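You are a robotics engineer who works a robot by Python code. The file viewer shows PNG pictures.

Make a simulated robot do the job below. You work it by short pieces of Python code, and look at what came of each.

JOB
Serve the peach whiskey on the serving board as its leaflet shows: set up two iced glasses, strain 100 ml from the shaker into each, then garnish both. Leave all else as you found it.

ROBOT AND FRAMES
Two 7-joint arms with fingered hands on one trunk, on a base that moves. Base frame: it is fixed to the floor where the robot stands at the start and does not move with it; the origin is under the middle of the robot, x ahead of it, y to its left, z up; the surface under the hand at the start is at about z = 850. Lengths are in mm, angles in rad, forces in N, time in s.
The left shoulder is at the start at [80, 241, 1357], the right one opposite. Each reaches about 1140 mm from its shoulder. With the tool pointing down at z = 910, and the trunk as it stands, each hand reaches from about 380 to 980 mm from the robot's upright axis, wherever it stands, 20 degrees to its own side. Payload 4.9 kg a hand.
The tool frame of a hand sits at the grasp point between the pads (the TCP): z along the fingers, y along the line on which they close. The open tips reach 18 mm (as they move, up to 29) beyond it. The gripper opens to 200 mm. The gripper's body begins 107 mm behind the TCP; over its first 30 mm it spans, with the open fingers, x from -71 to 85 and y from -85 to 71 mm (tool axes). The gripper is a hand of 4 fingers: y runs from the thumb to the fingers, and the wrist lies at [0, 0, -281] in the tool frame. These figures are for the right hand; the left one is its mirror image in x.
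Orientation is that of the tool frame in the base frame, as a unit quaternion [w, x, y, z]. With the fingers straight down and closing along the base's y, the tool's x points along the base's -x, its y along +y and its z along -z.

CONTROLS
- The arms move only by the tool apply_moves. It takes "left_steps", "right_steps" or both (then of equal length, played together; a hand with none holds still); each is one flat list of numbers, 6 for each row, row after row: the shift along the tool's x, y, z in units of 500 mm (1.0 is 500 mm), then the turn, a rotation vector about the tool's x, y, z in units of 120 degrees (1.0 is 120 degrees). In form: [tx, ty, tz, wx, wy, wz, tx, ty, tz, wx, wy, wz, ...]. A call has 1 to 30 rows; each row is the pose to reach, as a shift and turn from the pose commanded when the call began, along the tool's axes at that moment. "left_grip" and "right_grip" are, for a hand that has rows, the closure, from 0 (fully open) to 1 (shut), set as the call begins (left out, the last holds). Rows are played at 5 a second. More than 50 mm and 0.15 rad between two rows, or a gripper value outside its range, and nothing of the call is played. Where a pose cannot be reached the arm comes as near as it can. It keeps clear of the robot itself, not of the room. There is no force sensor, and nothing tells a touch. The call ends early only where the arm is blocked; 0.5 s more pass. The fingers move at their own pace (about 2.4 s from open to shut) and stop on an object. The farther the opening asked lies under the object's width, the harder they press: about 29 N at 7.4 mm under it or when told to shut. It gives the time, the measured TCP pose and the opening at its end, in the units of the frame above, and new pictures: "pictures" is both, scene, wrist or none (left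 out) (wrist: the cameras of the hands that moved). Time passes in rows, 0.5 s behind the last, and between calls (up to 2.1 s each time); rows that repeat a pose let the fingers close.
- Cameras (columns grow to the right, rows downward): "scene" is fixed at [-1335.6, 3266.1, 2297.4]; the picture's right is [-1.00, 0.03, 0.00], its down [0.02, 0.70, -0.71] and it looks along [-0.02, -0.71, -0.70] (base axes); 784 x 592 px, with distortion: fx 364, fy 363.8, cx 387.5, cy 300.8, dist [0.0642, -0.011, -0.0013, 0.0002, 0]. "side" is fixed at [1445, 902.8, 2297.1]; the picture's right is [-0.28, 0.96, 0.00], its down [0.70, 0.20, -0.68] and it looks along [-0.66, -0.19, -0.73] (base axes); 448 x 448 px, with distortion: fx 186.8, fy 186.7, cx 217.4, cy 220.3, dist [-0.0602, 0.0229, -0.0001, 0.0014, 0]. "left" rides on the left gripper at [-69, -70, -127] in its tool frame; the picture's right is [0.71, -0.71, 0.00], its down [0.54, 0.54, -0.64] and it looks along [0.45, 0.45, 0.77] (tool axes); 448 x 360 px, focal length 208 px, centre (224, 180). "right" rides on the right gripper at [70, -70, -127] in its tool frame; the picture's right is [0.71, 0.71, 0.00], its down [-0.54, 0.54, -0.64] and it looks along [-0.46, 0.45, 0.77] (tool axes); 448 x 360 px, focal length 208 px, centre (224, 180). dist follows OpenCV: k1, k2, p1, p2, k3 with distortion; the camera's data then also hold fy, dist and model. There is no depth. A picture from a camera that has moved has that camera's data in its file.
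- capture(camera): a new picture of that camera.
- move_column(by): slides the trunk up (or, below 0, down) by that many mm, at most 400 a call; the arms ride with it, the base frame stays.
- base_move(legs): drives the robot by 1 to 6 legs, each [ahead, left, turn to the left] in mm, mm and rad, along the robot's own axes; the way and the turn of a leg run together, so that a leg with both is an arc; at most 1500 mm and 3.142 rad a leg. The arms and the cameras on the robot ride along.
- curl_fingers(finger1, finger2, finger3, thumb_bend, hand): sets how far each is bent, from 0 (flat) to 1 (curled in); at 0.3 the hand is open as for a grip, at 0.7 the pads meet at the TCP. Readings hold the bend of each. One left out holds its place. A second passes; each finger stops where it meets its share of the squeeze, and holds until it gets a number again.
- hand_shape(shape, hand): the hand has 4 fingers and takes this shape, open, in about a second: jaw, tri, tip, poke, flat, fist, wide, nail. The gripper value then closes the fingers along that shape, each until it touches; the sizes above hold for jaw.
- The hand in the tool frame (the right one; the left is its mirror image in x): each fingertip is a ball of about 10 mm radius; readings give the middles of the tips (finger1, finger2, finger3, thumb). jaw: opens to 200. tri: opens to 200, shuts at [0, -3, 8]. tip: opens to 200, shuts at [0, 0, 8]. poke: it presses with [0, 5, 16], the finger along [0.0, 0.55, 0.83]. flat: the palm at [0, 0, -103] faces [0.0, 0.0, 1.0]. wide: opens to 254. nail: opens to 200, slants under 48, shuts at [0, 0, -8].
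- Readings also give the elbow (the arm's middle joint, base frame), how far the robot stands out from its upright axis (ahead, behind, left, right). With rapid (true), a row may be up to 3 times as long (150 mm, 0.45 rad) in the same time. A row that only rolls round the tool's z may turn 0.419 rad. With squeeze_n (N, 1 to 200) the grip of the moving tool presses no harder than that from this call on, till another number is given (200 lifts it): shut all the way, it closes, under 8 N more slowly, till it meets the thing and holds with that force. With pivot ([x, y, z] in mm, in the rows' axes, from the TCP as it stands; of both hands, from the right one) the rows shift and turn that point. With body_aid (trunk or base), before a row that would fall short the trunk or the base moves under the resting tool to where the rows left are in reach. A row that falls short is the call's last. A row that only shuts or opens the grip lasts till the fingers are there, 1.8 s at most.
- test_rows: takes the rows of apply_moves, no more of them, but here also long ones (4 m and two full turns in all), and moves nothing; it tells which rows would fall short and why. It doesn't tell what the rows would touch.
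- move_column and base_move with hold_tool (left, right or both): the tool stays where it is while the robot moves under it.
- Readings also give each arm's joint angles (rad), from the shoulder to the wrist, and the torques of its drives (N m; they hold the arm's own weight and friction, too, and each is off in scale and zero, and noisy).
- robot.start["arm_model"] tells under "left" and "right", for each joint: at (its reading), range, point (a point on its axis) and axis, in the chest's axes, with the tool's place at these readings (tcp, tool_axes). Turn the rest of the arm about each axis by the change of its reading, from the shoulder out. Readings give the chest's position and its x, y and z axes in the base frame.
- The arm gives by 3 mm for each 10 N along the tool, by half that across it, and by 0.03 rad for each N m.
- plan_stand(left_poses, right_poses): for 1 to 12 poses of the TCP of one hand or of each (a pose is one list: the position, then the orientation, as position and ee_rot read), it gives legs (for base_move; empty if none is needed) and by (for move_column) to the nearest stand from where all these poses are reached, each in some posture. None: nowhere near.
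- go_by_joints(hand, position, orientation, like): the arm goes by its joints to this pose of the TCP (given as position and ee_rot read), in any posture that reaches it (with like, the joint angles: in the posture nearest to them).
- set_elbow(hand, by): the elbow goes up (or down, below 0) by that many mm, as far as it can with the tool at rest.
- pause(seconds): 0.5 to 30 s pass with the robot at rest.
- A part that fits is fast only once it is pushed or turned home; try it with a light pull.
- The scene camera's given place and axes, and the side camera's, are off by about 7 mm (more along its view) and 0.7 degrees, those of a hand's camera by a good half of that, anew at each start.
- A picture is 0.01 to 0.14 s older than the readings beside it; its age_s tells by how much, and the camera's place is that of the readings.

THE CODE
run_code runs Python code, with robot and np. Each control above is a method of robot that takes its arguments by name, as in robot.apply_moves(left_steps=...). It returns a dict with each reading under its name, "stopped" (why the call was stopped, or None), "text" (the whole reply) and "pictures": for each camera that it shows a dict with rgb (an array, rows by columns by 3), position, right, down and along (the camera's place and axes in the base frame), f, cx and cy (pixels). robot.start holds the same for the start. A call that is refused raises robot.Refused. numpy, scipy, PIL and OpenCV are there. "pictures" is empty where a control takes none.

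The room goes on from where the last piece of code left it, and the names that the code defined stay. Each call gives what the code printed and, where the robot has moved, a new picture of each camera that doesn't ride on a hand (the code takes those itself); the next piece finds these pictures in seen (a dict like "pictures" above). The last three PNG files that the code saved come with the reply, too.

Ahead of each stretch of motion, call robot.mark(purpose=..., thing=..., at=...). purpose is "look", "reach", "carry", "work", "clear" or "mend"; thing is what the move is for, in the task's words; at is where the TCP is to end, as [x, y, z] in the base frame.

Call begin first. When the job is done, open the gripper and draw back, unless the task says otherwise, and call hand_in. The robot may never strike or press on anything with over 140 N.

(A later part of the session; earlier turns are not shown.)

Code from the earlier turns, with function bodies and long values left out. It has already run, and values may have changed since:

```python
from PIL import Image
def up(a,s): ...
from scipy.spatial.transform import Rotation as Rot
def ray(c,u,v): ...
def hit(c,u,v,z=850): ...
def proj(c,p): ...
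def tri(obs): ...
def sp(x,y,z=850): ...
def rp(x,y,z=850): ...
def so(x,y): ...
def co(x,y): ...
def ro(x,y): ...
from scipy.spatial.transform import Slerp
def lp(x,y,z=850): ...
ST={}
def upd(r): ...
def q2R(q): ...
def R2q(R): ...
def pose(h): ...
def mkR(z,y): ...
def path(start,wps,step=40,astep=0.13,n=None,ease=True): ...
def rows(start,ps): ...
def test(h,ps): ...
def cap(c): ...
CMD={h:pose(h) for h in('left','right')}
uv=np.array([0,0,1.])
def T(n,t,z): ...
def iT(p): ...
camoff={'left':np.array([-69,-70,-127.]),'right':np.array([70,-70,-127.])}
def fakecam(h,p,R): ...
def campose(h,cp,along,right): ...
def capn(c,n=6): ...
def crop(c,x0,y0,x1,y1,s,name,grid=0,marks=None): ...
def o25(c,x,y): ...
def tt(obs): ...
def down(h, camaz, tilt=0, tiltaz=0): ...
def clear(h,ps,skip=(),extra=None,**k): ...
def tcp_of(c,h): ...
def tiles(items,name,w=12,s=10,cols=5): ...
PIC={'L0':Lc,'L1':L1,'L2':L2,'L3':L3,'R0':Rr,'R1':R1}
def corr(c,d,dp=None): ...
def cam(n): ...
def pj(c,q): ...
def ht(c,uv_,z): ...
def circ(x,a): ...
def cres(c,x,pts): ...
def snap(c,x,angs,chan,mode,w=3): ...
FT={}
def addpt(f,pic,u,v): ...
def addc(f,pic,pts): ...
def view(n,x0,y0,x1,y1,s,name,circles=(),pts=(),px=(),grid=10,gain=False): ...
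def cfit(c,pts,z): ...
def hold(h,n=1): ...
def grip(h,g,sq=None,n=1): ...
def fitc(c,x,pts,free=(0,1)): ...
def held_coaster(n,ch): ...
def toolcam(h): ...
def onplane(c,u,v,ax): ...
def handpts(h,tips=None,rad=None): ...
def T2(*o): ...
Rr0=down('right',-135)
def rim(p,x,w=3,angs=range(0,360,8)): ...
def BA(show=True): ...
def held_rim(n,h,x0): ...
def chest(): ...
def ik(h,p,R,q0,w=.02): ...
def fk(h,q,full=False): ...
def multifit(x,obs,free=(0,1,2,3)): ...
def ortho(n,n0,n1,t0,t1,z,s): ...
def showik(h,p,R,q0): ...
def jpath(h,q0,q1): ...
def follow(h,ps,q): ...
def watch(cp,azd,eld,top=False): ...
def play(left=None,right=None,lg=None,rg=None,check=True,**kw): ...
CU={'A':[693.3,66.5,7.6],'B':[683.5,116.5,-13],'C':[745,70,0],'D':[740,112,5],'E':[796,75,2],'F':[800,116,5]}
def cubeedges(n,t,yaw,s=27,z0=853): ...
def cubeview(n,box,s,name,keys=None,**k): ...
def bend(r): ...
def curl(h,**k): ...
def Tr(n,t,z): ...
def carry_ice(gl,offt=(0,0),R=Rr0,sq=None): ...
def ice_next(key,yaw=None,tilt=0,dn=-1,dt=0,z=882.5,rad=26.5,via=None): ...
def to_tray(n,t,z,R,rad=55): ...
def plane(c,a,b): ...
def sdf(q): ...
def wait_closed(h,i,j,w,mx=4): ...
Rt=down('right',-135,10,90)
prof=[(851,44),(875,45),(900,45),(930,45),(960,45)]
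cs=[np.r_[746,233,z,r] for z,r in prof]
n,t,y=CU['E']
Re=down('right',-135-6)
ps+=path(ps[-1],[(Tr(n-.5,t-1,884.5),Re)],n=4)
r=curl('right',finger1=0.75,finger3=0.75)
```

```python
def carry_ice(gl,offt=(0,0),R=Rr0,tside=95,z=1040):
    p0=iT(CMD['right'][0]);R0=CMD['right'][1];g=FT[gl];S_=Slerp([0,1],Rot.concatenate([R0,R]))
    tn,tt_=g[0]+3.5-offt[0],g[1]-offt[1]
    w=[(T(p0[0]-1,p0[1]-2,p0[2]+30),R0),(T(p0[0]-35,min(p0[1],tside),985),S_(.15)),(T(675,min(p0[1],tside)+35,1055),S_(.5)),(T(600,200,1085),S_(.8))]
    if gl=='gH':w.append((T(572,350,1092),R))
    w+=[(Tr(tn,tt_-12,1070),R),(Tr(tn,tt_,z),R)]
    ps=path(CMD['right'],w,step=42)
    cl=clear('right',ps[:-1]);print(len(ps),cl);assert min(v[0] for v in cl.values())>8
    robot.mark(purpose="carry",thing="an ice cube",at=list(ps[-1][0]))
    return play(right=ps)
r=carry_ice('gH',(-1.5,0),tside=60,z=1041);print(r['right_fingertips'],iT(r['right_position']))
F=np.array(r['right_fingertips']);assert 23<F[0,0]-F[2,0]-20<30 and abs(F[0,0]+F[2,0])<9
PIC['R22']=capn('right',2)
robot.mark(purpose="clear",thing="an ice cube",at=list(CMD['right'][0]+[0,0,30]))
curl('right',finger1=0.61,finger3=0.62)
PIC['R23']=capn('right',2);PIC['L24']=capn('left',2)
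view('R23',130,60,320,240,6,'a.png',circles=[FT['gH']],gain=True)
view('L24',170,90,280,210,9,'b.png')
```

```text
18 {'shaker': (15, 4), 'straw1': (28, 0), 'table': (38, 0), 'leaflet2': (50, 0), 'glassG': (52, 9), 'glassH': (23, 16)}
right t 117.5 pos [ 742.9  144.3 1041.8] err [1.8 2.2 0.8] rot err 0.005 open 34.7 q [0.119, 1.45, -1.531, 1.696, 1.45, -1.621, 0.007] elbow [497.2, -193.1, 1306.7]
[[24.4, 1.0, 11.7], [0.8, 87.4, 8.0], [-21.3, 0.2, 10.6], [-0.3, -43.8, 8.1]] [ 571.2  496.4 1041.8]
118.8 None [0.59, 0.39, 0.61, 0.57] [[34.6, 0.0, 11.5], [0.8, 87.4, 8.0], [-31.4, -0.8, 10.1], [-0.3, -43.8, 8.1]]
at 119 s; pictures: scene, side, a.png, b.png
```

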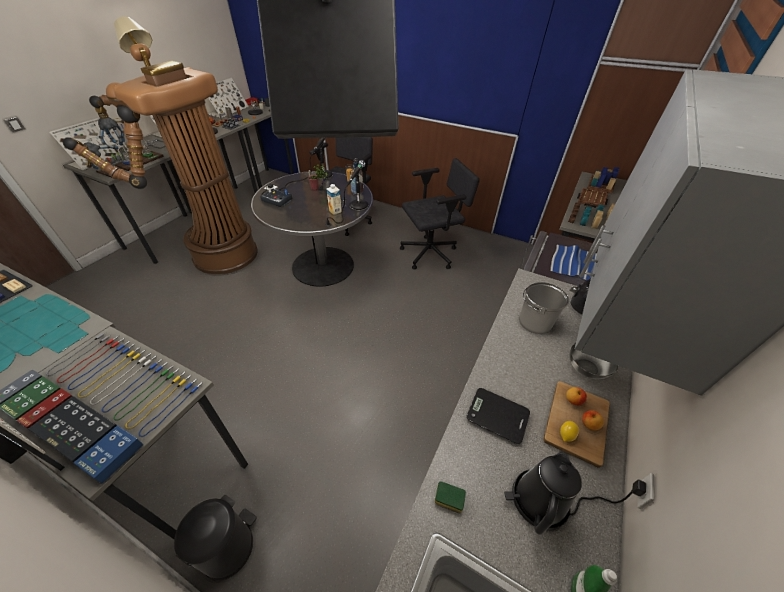

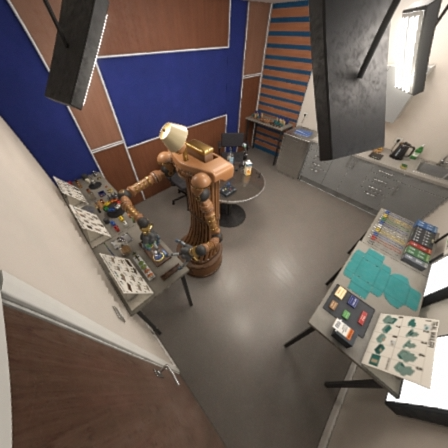

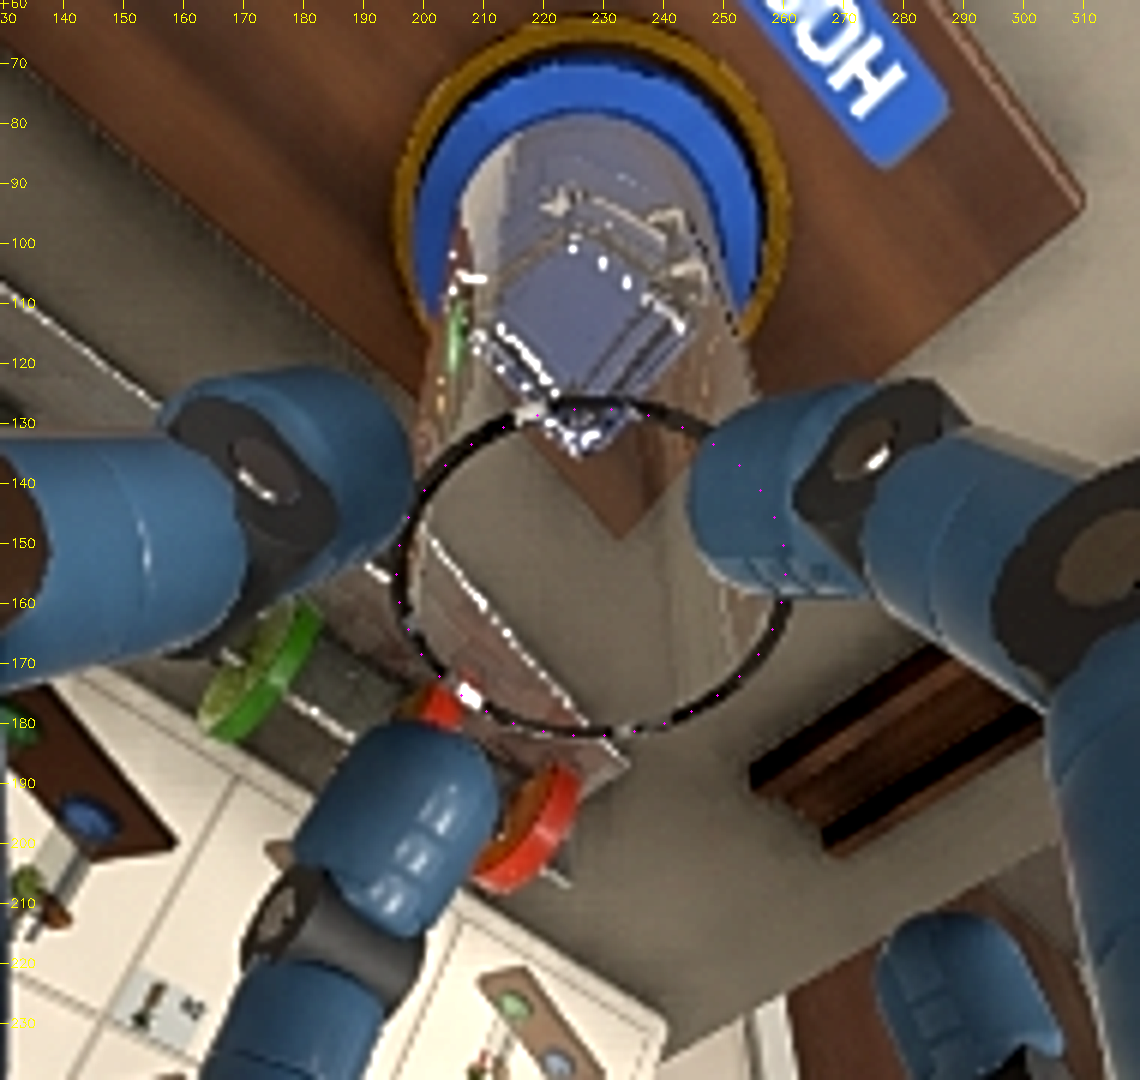

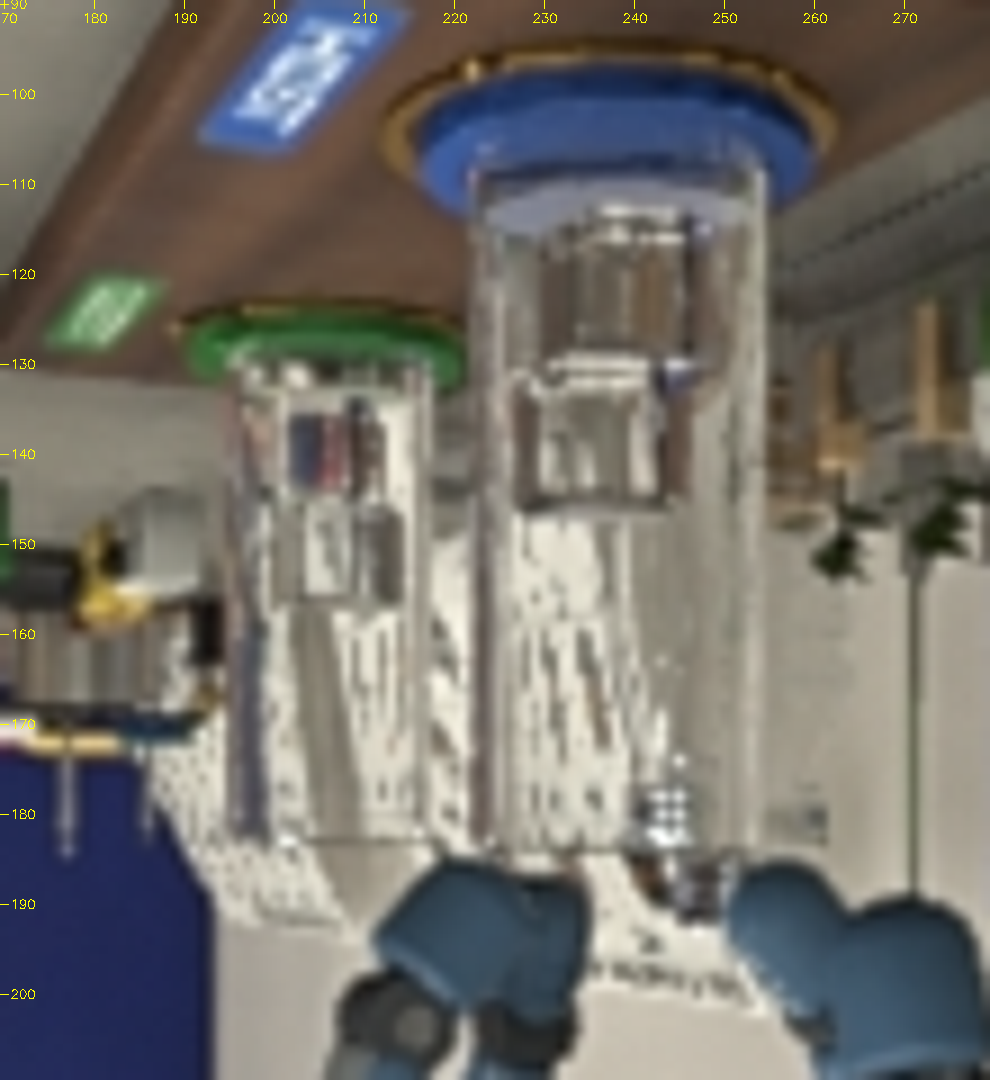

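```python
n,t,y=CU['D'];Rd=down('right',-135+5);u=np.array([-np.sin(np.radians(5)),np.cos(np.radians(5))])
e=np.array([n,t])+u*(25.5-87.4)
p0=iT(CMD['right'][0]);S_=Slerp([0,1],Rot.concatenate([Rr0,Rd]))
w=[(T(p0[0],p0[1]-5,1070),Rr0),(T(572,340,1085),Rr0),(T(605,170,1075),S_(.4)),(T(700,62,1010),S_(.9)),(Tr(e[0],e[1]-6,935),Rd),(Tr(e[0],e[1],908),Rd)]
ps=path(CMD['right'],w,step=45);ps+=path(ps[-1],[(Tr(e[0],e[1],886.5),Rd)],n=3)
print(e,len(ps),clear('right',ps[1:]))
robot.mark(purpose="reach",thing="an ice cube",at=list(ps[-1][0]))
r=play(right=ps);print(r['right_fingertips'],iT(r['right_position']))
PIC['R24']=capn('right',2)
cubeview('R24',(150,120,330,260),6,'a.png',keys='DF')
```

```text
[757.9  71.8] 20 {'glassH': (39, 0), 'glassG': (45, 6), 'shaker': (8, 18), 'table': (15, 18), 'leaflet2': (43, 18)}
right t 123.8 pos [ 692.6 -317.2  887.9] err [0.1 0.6 1.4] rot err 0.004 open 38.2 q [0.75, 1.293, -1.658, 1.45, 1.3, -1.449, -0.923] elbow [281.2, -359.1, 1229.1]
[[32.5, 0.2, 8.0], [0.8, 87.4, 8.0], [-30.1, -0.3, 8.0], [-0.3, -43.8, 8.1]] [758.4  71.6 887.9]
at 124 s; pictures: scene, side, a.png
```

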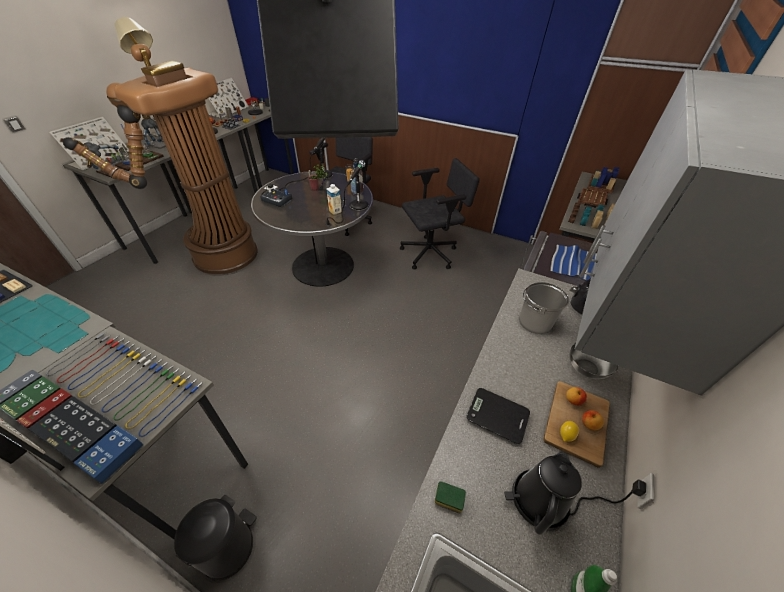

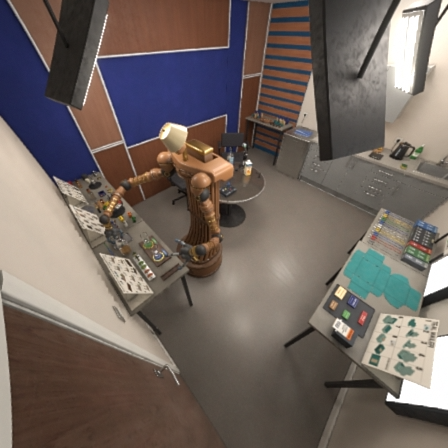

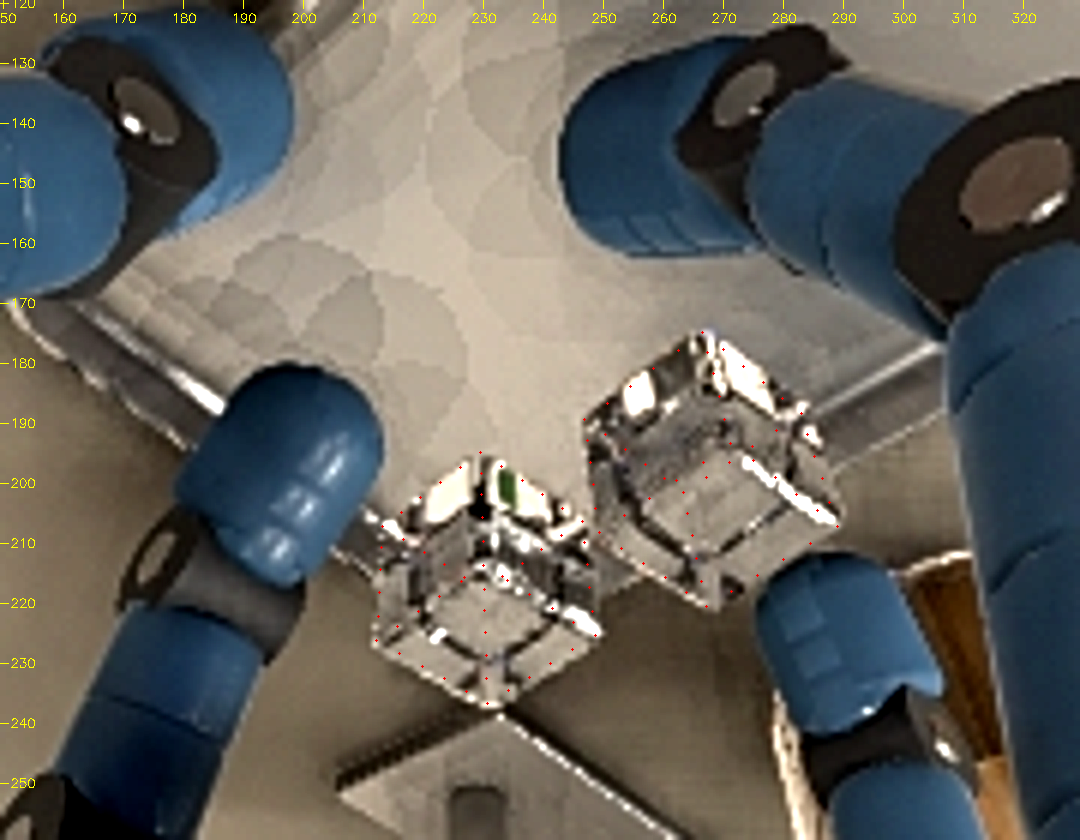

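```python
p,R=CMD['right']
r=play(right=[(p,R)]*5+[(p-[0,0,k],R) for k in(1,2,3,3.5)],rg=0.8,squeeze_n=12);print(r['right_fingertips'])
PIC['R25']=capn('right',2)
cubeview('R25',(150,120,330,260),6,'a.png',keys='F')
```

```text
right t 127.4 pos [ 693.1 -316.6  883.9] err [0.6 1.2 0.9] rot err 0.004 open 40.6 q [0.749, 1.288, -1.662, 1.447, 1.295, -1.445, -0.923] elbow [279.5, -359.4, 1227.3]
[[30.2, -1.1, 7.9], [0.3, 29.9, 8.0], [-30.1, -0.3, 8.0], [0.1, -30.8, 8.1]]
at 127 s; pictures: scene, side, a.png
```

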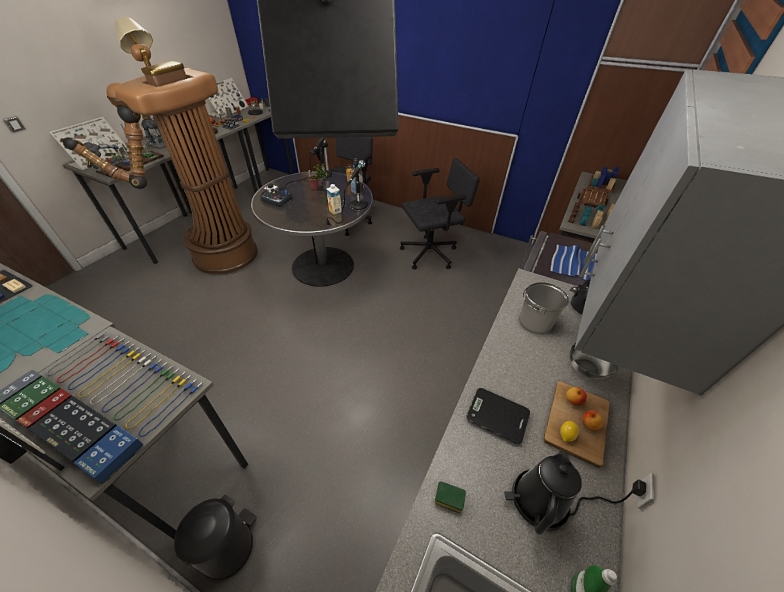

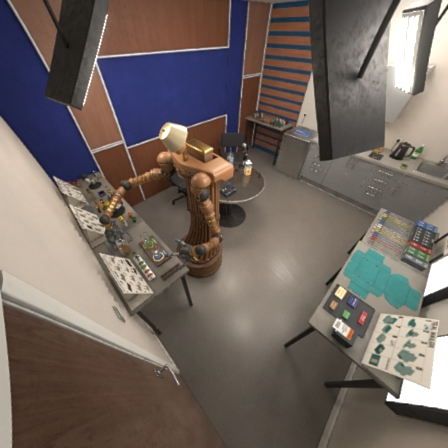

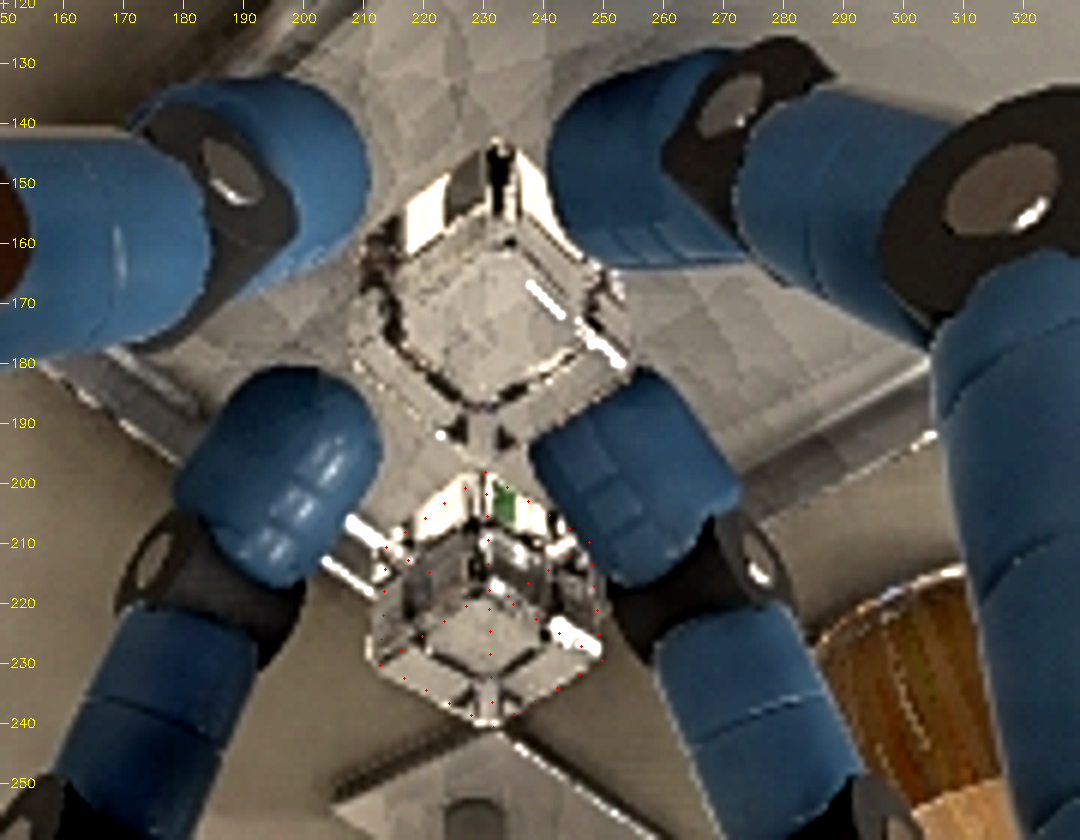

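```python
r=grip('right',1,12);print(r['right_fingertips']);assert 23<r['right_opening']<29
r=carry_ice('gG',(-.5,0));print(r['right_fingertips'],iT(r['right_position']))
assert 23<r['right_opening']<29
robot.mark(purpose="clear",thing="an ice cube",at=list(CMD['right'][0]+[0,0,30]))
r=grip('right',0.78)
PIC['R26']=capn('right',2);PIC['L25']=capn('left',2)
view('R26',130,60,320,240,6,'a.png',circles=[FT['gG']],gain=True)
view('L25',170,90,280,210,9,'b.png')
```

```text
right t 128.5 pos [ 693.1 -316.6  883.8] err [0.6 1.2 0.8] rot err 0.004 open 24.7 q [0.749, 1.288, -1.662, 1.447, 1.295, -1.445, -0.923] elbow [279.5, -359.4, 1227.3]
[[21.6, 0.1, 8.0], [0.1, 22.7, 8.2], [-21.9, 0.0, 8.0], [-0.7, -22.7, 8.1]]
13 {'shaker': (44, 0), 'table': (38, 0), 'glassG': (24, 11)}
right t 132.4 pos [ 649.    -9.4 1042.2] err [0.6 2.4 2.2] rot err 0.002 open 25.1 q [0.517, 1.426, -1.545, 2.002, 1.447, -1.655, -0.091] elbow [373.9, -322.4, 1296.8]
[[21.6, 0.1, 8.0], [-0.3, 21.8, 8.3], [-21.9, 0.0, 8.0], [-0.6, -20.0, 8.6]] [ 566.8  316.4 1042.2]
right t 133.6 pos [ 649.    -9.5 1042.3] err [0.6 2.3 2.3] rot err 0.002 open 42.9 q [0.517, 1.426, -1.545, 2.002, 1.447, -1.655, -0.091] elbow [373.9, -322.4, 1296.8]
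at 134 s; pictures: scene, side, a.png, b.png
```

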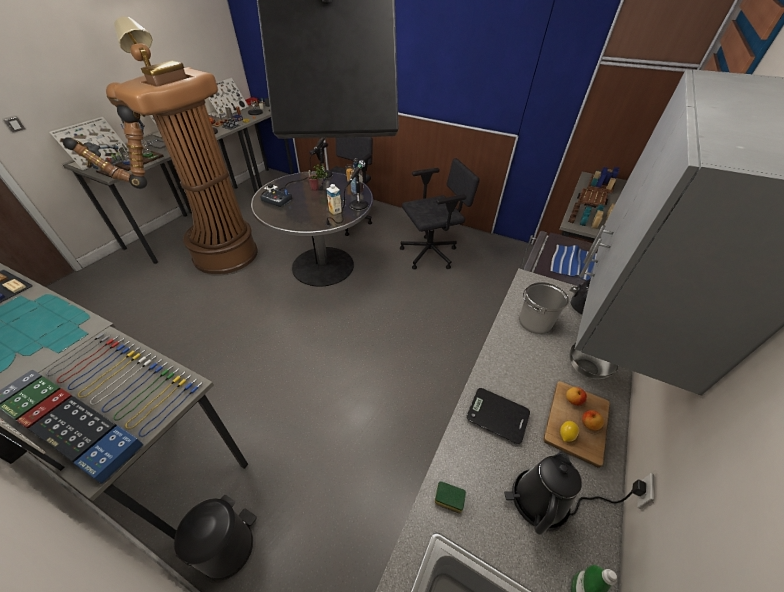

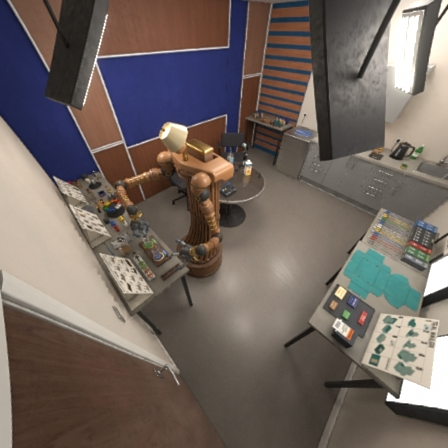

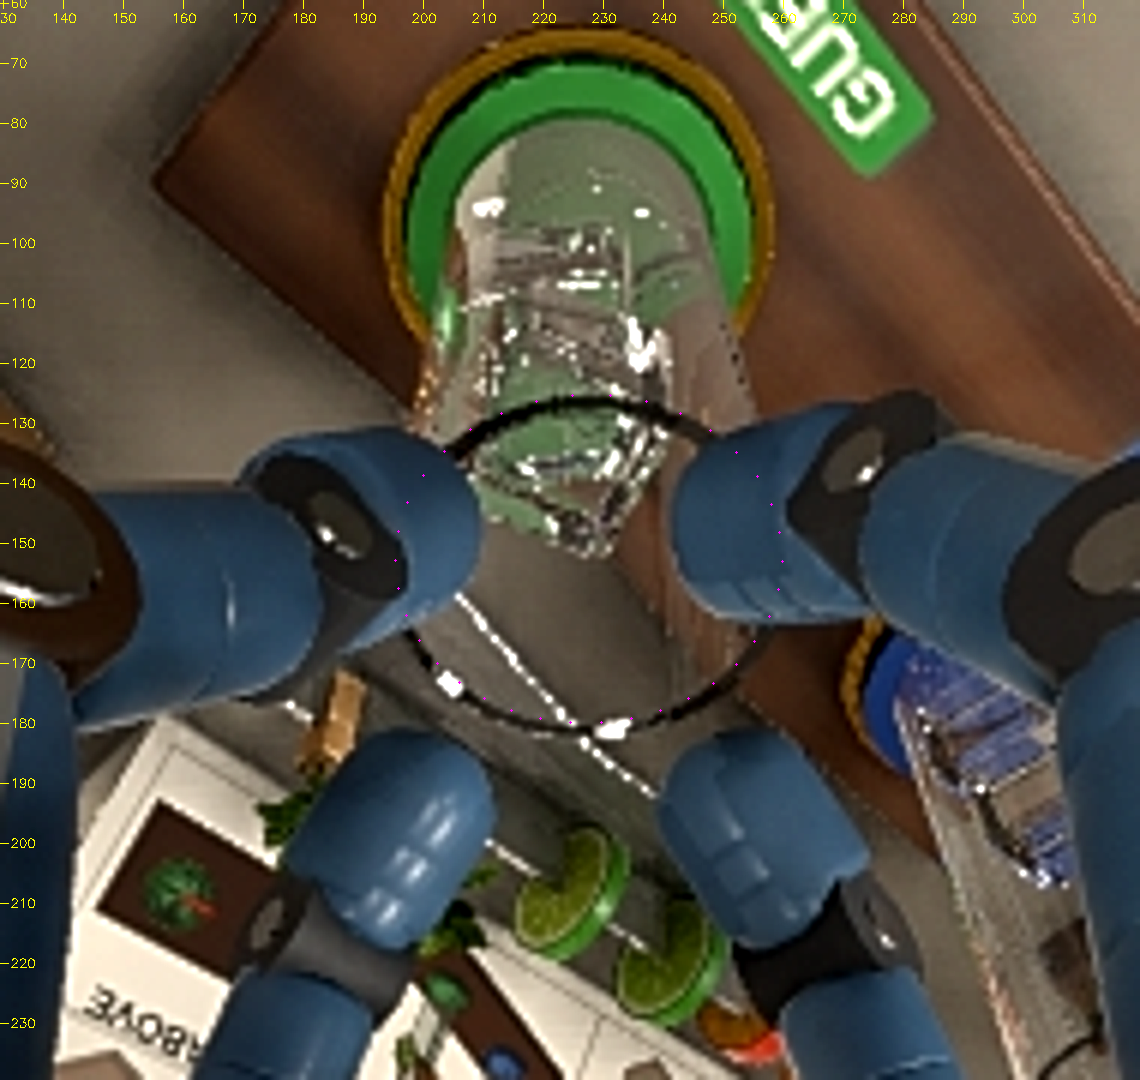

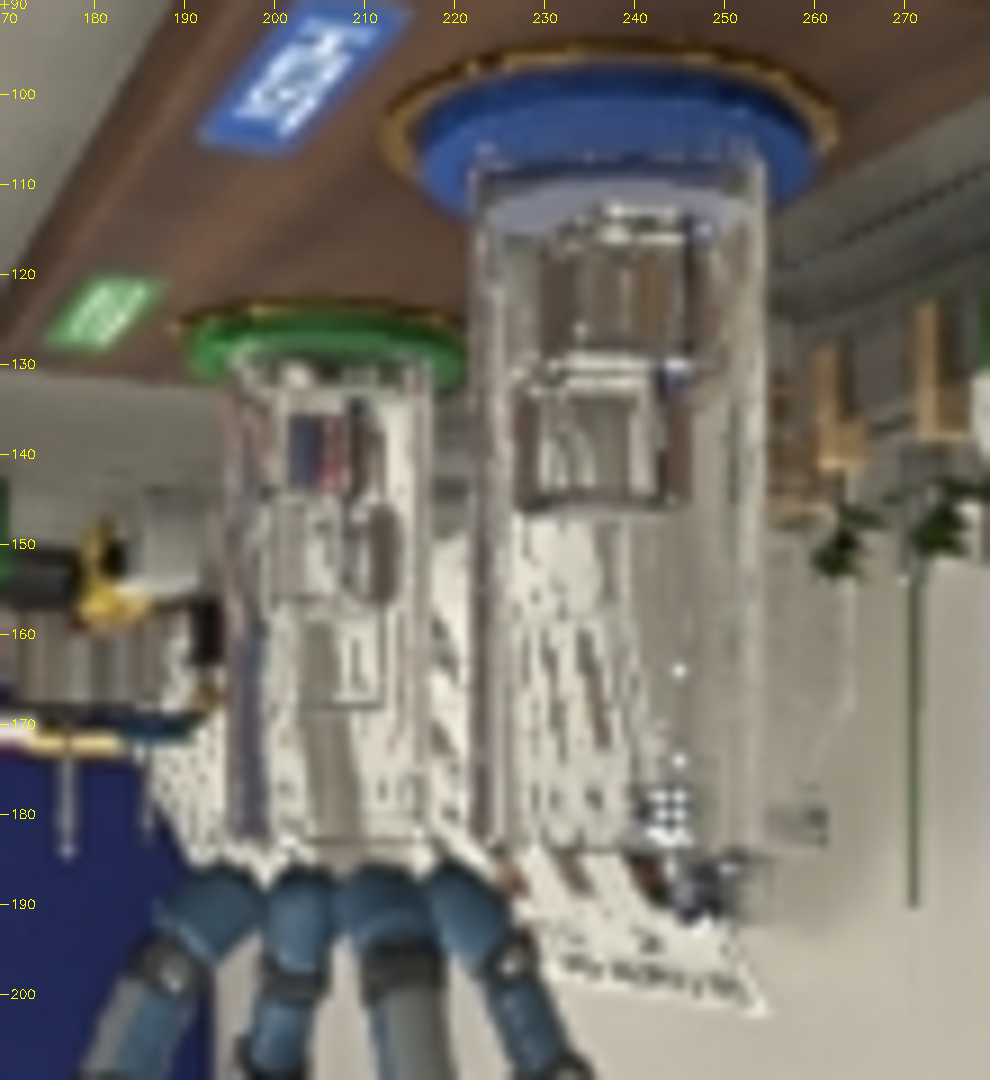

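```python
n,t,y=CU['F'];Rd=down('right',-135)
robot.mark(purpose="reach",thing="an ice cube",at=list(T(n-1,96,884)))
curl('right',finger2=bend(63))
e=np.array([n-1,t+26.5-63])
p0=iT(CMD['right'][0])
w=[(T(p0[0],p0[1]-5,1070),Rd),(T(605,170,1075),Rd),(T(720,66,1010),Rd),(Tr(e[0]-6,e[1]-10,940),Rd),(Tr(e[0],e[1],910),Rd)]
ps=path(CMD['right'],w,step=45);ps+=path(ps[-1],[(Tr(e[0],e[1],886.5),Rd)],n=3)
cl=clear('right',ps[1:],tips=[[31,0,8],[0,63,8],[-31,0,8],[0,-31,8]]);print(e,len(ps),cl);assert min(v[0] for v in cl.values())>8
r=play(right=ps);print(r['right_fingertips'],iT(r['right_position']))
assert abs(r['right_fingertips'][1][1]-63)<4
p,R=CMD['right']
r=play(right=[(p,R)]*3+[(p-[0,0,k],R) for k in(1,2,2.5)],rg=0.8);print(r['right_fingertips'])
PIC['R27']=capn('right',2)
view('R27',150,120,330,260,6,'a.png',gain=True)
```

```text
134.8 None [0.61, 0.57, 0.61, 0.61] [[31.1, -0.2, 7.5], [-0.4, 42.2, 6.9], [-32.4, 0.3, 7.6], [0.2, -30.4, 7.8]]
[797.5  94.5] 17 {'glassG': (37, 0), 'shaker': (18, 12), 'straw1': (33, 12), 'table': (18, 15), 'leaflet2': (56, 15)}
right t 139.3 pos [ 738.4 -317.6  887.9] err [0.3 0.4 1.4] rot err 0.002 open 29.3 q [0.635, 1.295, -1.627, 1.285, 1.318, -1.438, -0.895] elbow [324.0, -338.8, 1234.5]
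[[31.1, -0.2, 7.5], [0.0, 64.3, 8.7], [-32.4, 0.3, 7.6], [0.2, -30.4, 7.8]] [798.3  94.2 887.9]
right t 141.4 pos [ 739.3 -317.   884.4] err [1.2 1.  0.4] rot err 0.002 open 40.8 q [0.635, 1.292, -1.628, 1.285, 1.316, -1.436, -0.895] elbow [324.1, -338.8, 1232.1]
[[30.4, -0.1, 8.8], [0.2, 29.9, 7.5], [-28.8, 0.1, 7.9], [0.0, -29.7, 8.0]]
at 141 s; pictures: scene, side, a.png
```

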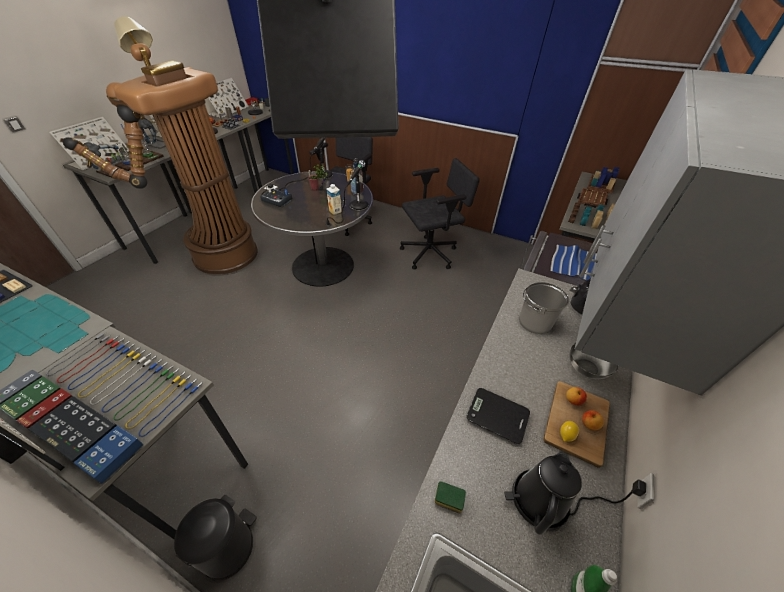

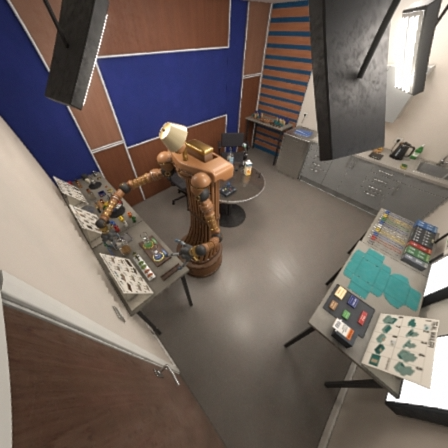

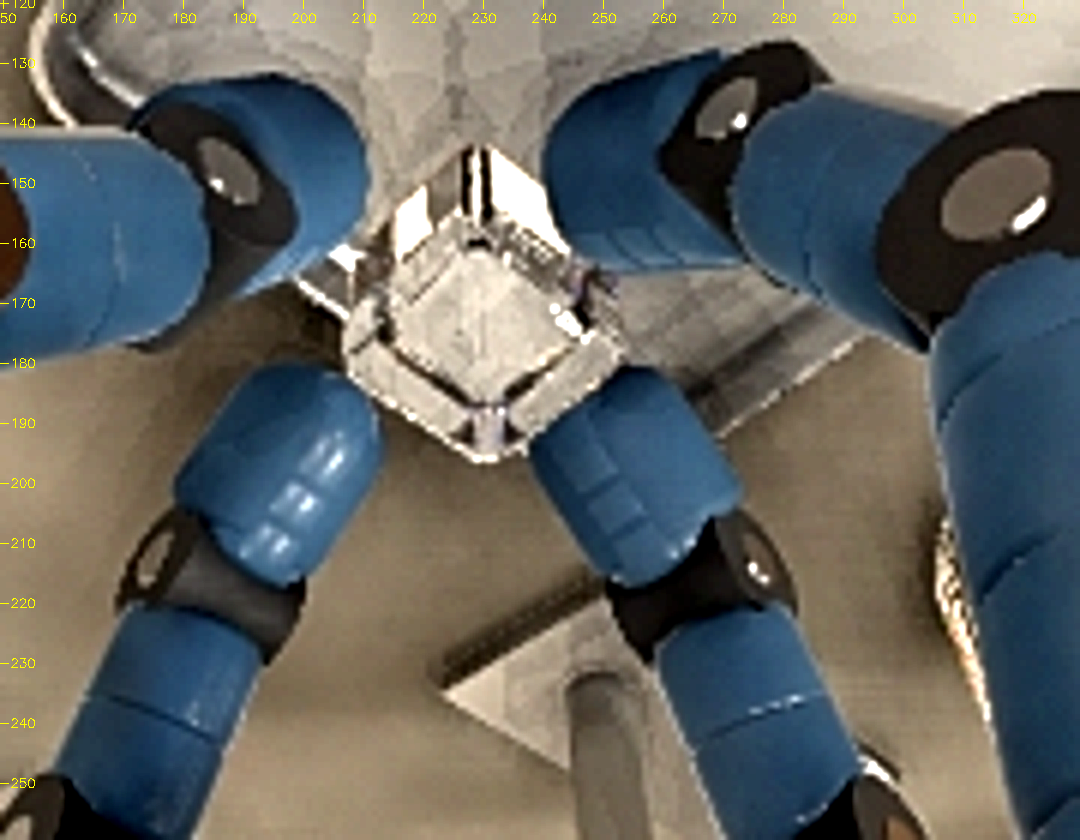

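```python
r=grip('right',1,12);print(r['right_fingertips']);assert 23<r['right_opening']<29
r=carry_ice('gH',(-.5,.5),tside=80,z=1039);print(r['right_fingertips'],iT(r['right_position']))
assert 23<r['right_opening']<29
robot.mark(purpose="clear",thing="an ice cube",at=list(CMD['right'][0]+[0,0,30]))
r=grip('right',0.78)
PIC['R28']=capn('right',2);PIC['L26']=capn('left',4)
view('R28',130,60,320,240,6,'a.png',circles=[FT['gH']],gain=True)
view('L26',170,90,280,210,9,'b.png')
```

```text
right t 142.5 pos [ 739.3 -317.   884.3] err [1.2 1.  0.3] rot err 0.002 open 27.7 q [0.635, 1.292, -1.628, 1.285, 1.316, -1.436, -0.895] elbow [324.1, -338.8, 1232.1]
[[22.3, -0.1, 7.4], [-0.4, 21.6, 6.8], [-21.8, -0.2, 6.9], [-0.3, -22.1, 7.2]]
17 {'shaker': (34, 0), 'straw1': (36, 0), 'table': (42, 0), 'glassG': (56, 10), 'glassH': (25, 15)}
right t 147.2 pos [ 740.   143.3 1041.2] err [-0.   1.1  2.2] rot err 0.002 open 27.7 q [0.12, 1.449, -1.532, 1.698, 1.45, -1.623, 0.003] elbow [493.3, -192.9, 1304.3]
[[22.3, -0.1, 7.4], [-0.4, 21.6, 6.8], [-21.8, -0.2, 6.9], [-0.3, -22.1, 7.2]] [ 569.2  494.1 1041.2]
right t 148.5 pos [ 739.9  143.3 1041.2] err [-0.1  1.1  2.2] rot err 0.002 open 44.3 q [0.12, 1.449, -1.532, 1.698, 1.45, -1.623, 0.003] elbow [493.3, -192.9, 1304.3]
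at 149 s; pictures: scene, side, a.png, b.png
```

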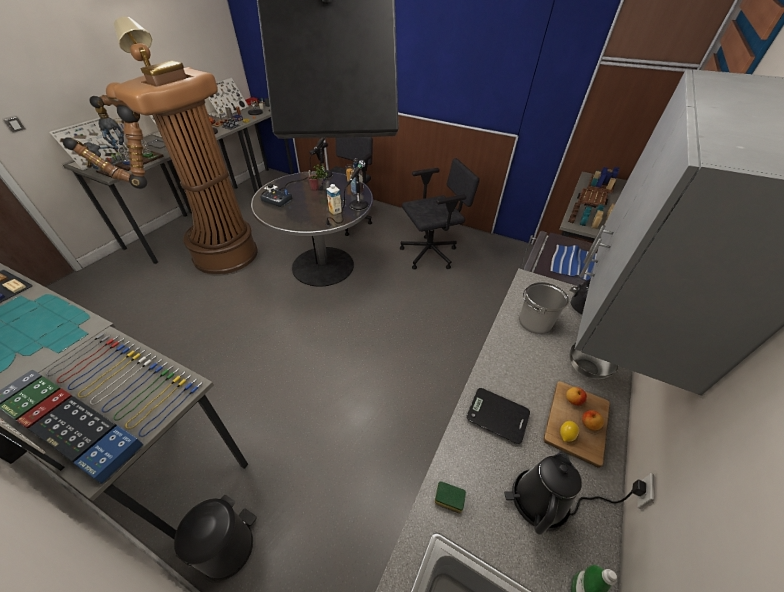

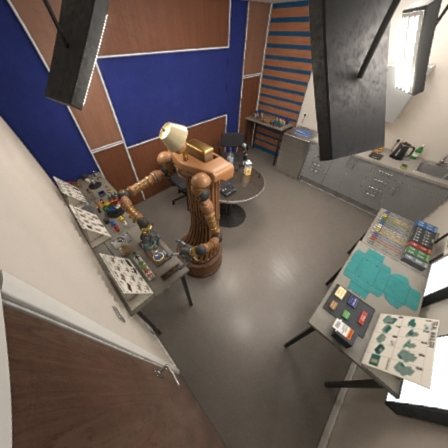

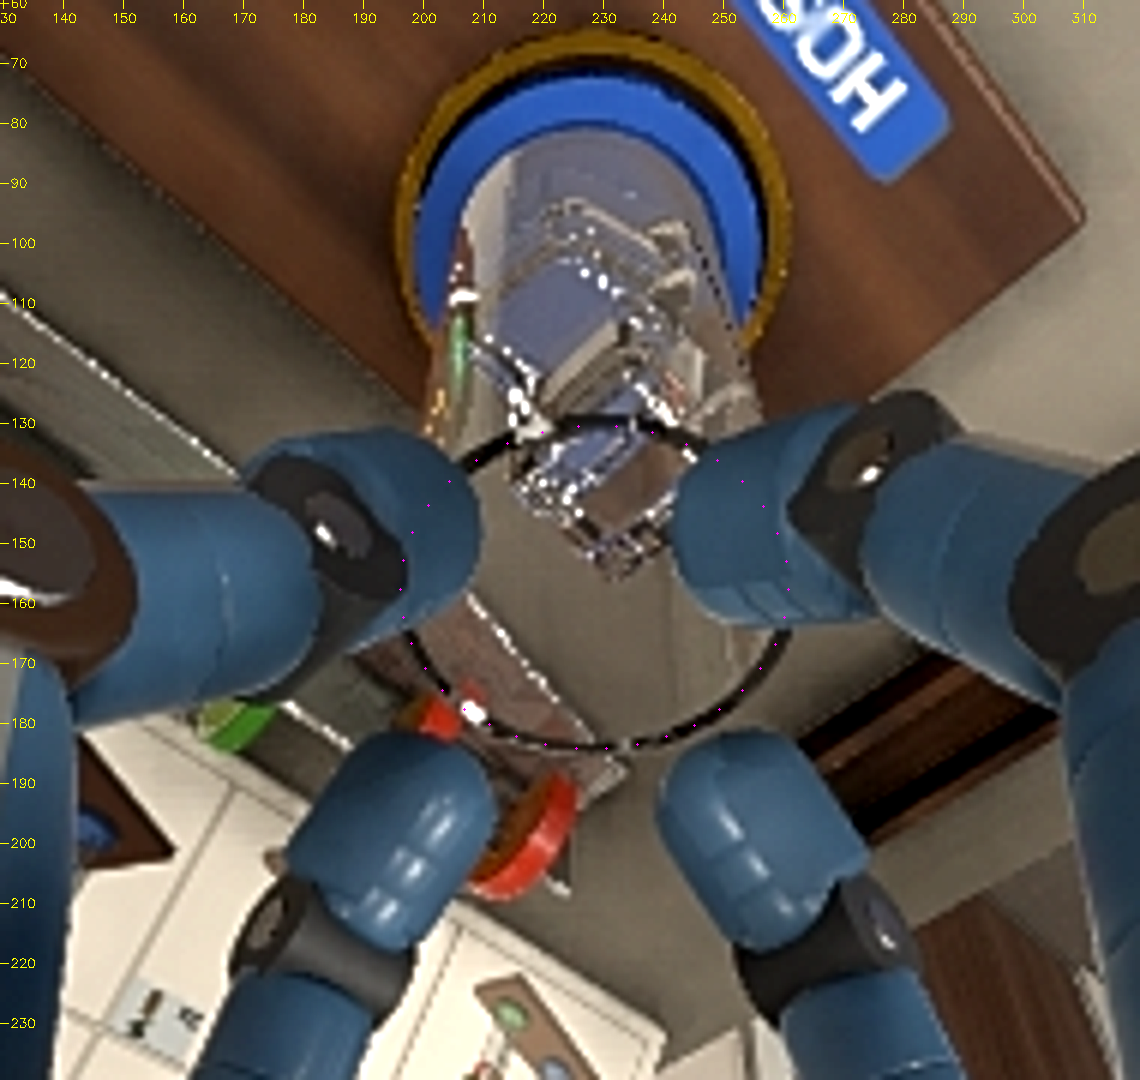

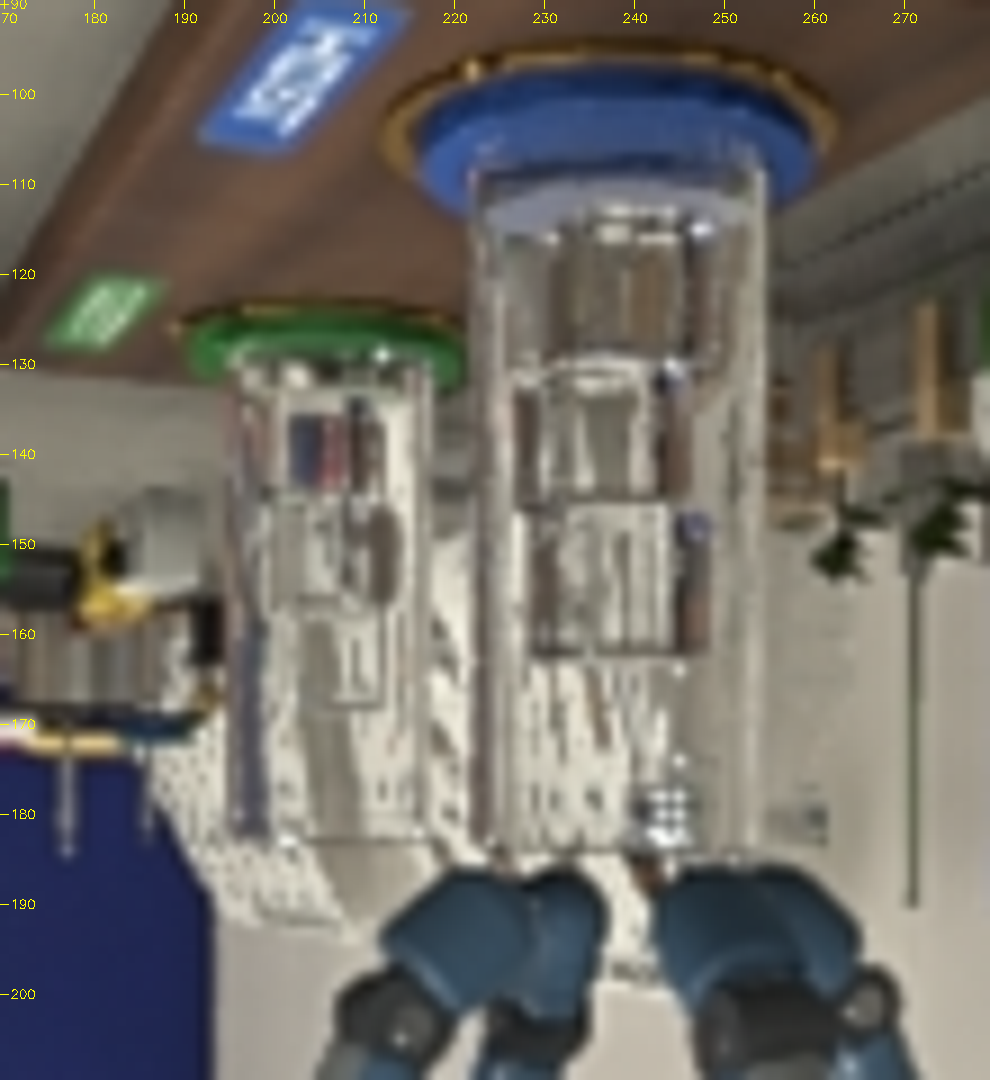

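```python
SH=np.array([746,233,850.])
# interior of the shaker (height over its base, radius), as estimated
IP=np.array([(7,40),(11,43),(118,43),(142,33),(162,33),(172,17),(199,17)],float)
def retained(th,IP=IP):
    th=np.radians(th);h=np.linspace(IP[0,0],IP[-1,0],400);r=np.interp(h,IP[:,0],IP[:,1])
    lev=h*np.cos(th)-r*np.sin(th)
    L=lev[-1] if th<np.pi/2 else None
    if L is None: L=lev[h>118].max() if False else max(lev[-1],lev[h>=172].max())
    d=np.clip((L-h*np.cos(th))/np.sin(th)/r,-1,1);A=r*r*(np.arccos(-d)+d*np.sqrt(1-d*d));return np.trapezoid(A,h)/1000
print([(t,round(retained(t))) for t in(80,84,86,88,90,92,94,96,98,100,105,110,115,120,130)])
def side(psi,pitch,camroll):
    a,p=np.radians(psi),np.radians(pitch);al=T(np.cos(a)*np.cos(p),np.sin(a)*np.cos(p),-np.sin(p))
    upv=np.cross(al,np.cross(uv,al));upv/=np.linalg.norm(upv)   # camera side for roll 0
    cs=Rot.from_rotvec(al*np.radians(camroll)).apply(upv)
    # camera sits at (+x,-y)/sqrt2 in the right tool frame
    xp=np.cross(al,cs);x=(cs+xp)/np.sqrt(2);y=(-cs+xp)/np.sqrt(2)
    return Rot.from_matrix(np.stack([x,y,al],1))
PSI,PIT=45,25
def shk(th,sig,beta):
    # rotation of the shaker from how it stands: spin, then tilt by th toward azimuth sig
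    d=T(np.cos(np.radians(sig)),np.sin(np.radians(sig)),0)
    return Rot.from_rotvec(np.cross(uv,d)*np.radians(th))*Rot.from_rotvec(uv*np.radians(sig-90+beta-PSI))
def tool_for(Q,lipc,G):
    # tool pose that puts the centre of the spout at lipc (table frame) with shaker rotation Q
    base=T(*lipc)-Q.apply([0,0,199]);return base+Q.apply(G[0]),Q*G[1]
for cr in(0,90,-90,180):
    Rg=side(PSI,PIT,cr);pg=T(746,233,936)+Rg.apply([0,0,18]);G=(pg-T(*SH),Rg)
    print('camroll',cr,np.round(iT(pg)),np.round(iT(Rg.apply(camoff['right']))))
    ps=path(CMD['right'],[(T(570,300,1110),CMD['right'][1]),(pg-Rg.apply([0,0,130]),Rg),(pg,Rg)]);q=follow('right',ps,ST['right_joint angles'])
    for gl in('gG','gH'):
        pp=[(pg+[0,0,150],Rg)]+[tool_for(shk(th,145,b),(FT[gl][0]+12,FT[gl][1]-8,z),G) for th,b,z in((45,15,1180),(90,35,1052),(115,35,1052))]
        for k in(3,4):follow('right',path((pg,Rg),pp[:k]),q)
```

```text
[(80, 463), (84, 356), (86, 304), (88, 253), (90, 204), (92, 168), (94, 134), (96, 103), (98, 76), (100, 55), (105, 27), (110, 15), (115, 9), (120, 8), (130, 9)]
camroll 0 [758. 245. 928.] [-52. -52. 143.]
[0.79, 1.55, -2.32, 1.83, -0.89, -0.41, -1.52] err 0.000 elbow [ 417. -197. 1326.] wrist [ 578.   65. 1047.]
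[0.53, 2.14, -2.55, 2.25, -0.42, -0.75, -2.98] err 0.583 elbow [ 433.  -78. 1575.] wrist [ 498.  107. 1209.]
[0.63, 2.14, -2.55, 2.2, -0.78, -0.81, -2.98] err 1.519 elbow [ 413. -114. 1575.] wrist [ 518.   57. 1211.]
[0.08, 2.12, -2.55, 2.18, 0.01, -0.94, -2.98] err 0.656 elbow [ 480.   93. 1564.] wrist [ 478.  295. 1201.]
[-0.14, 2.14, -2.55, 2.31, 0.32, -1.46, -2.98] err 1.608 elbow [ 466.  178. 1573.] wrist [ 383.  354. 1207.]
camroll 90 [758. 245. 928.] [ -11. -151.   54.]
[1.03, 1.2, -2.0, 1.83, 0.28, -0.22, -1.49] err 0.000 elbow [ 324. -234. 1182.] wrist [ 578.   65. 1047.]
[0.72, 1.86, -2.26, 2.31, -0.05, -0.92, -2.14] err 0.000 elbow [ 430. -163. 1463.] wrist [ 464.  146. 1188.]
[0.59, 1.86, -2.33, 2.39, -0.18, -1.37, -2.34] err 0.000 elbow [ 459. -119. 1462.] wrist [ 417.  179. 1177.]
[0.27, 1.85, -2.23, 2.15, 0.22, -1.1, -2.07] err 0.000 elbow [ 509.   14. 1459.] wrist [ 467.  326. 1188.]
[0.09, 1.9, -2.32, 2.2, 0.17, -1.49, -2.22] err 0.000 elbow [ 513.   88. 1477.] wrist [ 419.  359. 1177.]
camroll -90 [758. 245. 928.] [-151.  -11.   54.]
[1.19, 0.51, -1.49, 1.83, 0.97, -0.77, 0.32] err 0.000 elbow [202. -95. 973.] wrist [ 578.   65. 1047.]
[1.11, 1.03, -1.78, 2.31, 0.28, -1.05, -0.18] err 0.000 elbow [ 286. -223. 1123.] wrist [ 465.  146. 1189.]
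[1.08, 1.0, -1.88, 2.39, -0.17, -1.17, -0.28] err 0.000 elbow [ 290. -210. 1110.] wrist [ 417.  179. 1177.]
[0.58, 1.1, -1.72, 2.15, 0.15, -1.28, 0.14] err 0.000 elbow [ 432.  -86. 1151.] wrist [ 467.  326. 1189.]
[0.48, 1.18, -1.82, 2.2, -0.16, -1.5, 0.05] err 0.000 elbow [ 462.  -54. 1181.] wrist [ 419.  359. 1177.]
camroll 180 [758. 245. 928.] [-111. -111.  -36.]
[1.17, 0.81, -1.73, 1.83, 0.95, -0.51, -0.95] err 0.000 elbow [ 243. -180. 1047.] wrist [ 578.   65. 1047.]
[1.03, 1.29, -1.9, 2.31, 0.21, -0.98, -1.42] err 0.000 elbow [ 334. -246. 1224.] wrist [ 464.  146. 1189.]
[0.97, 1.27, -1.97, 2.39, -0.2, -1.22, -1.54] err 0.000 elbow [ 350. -229. 1212.] wrist [ 417.  179. 1177.]
[0.54, 1.31, -1.84, 2.15, 0.19, -1.24, -1.19] err 0.000 elbow [ 469.  -87. 1234.] wrist [ 467.  326. 1189.]
[0.41, 1.39, -1.93, 2.2, -0.07, -1.53, -1.29] err 0.000 elbow [ 497.  -39. 1265.] wrist [ 419.  359. 1177.]
at 149 s; pictures: none, as the robot has not moved
```

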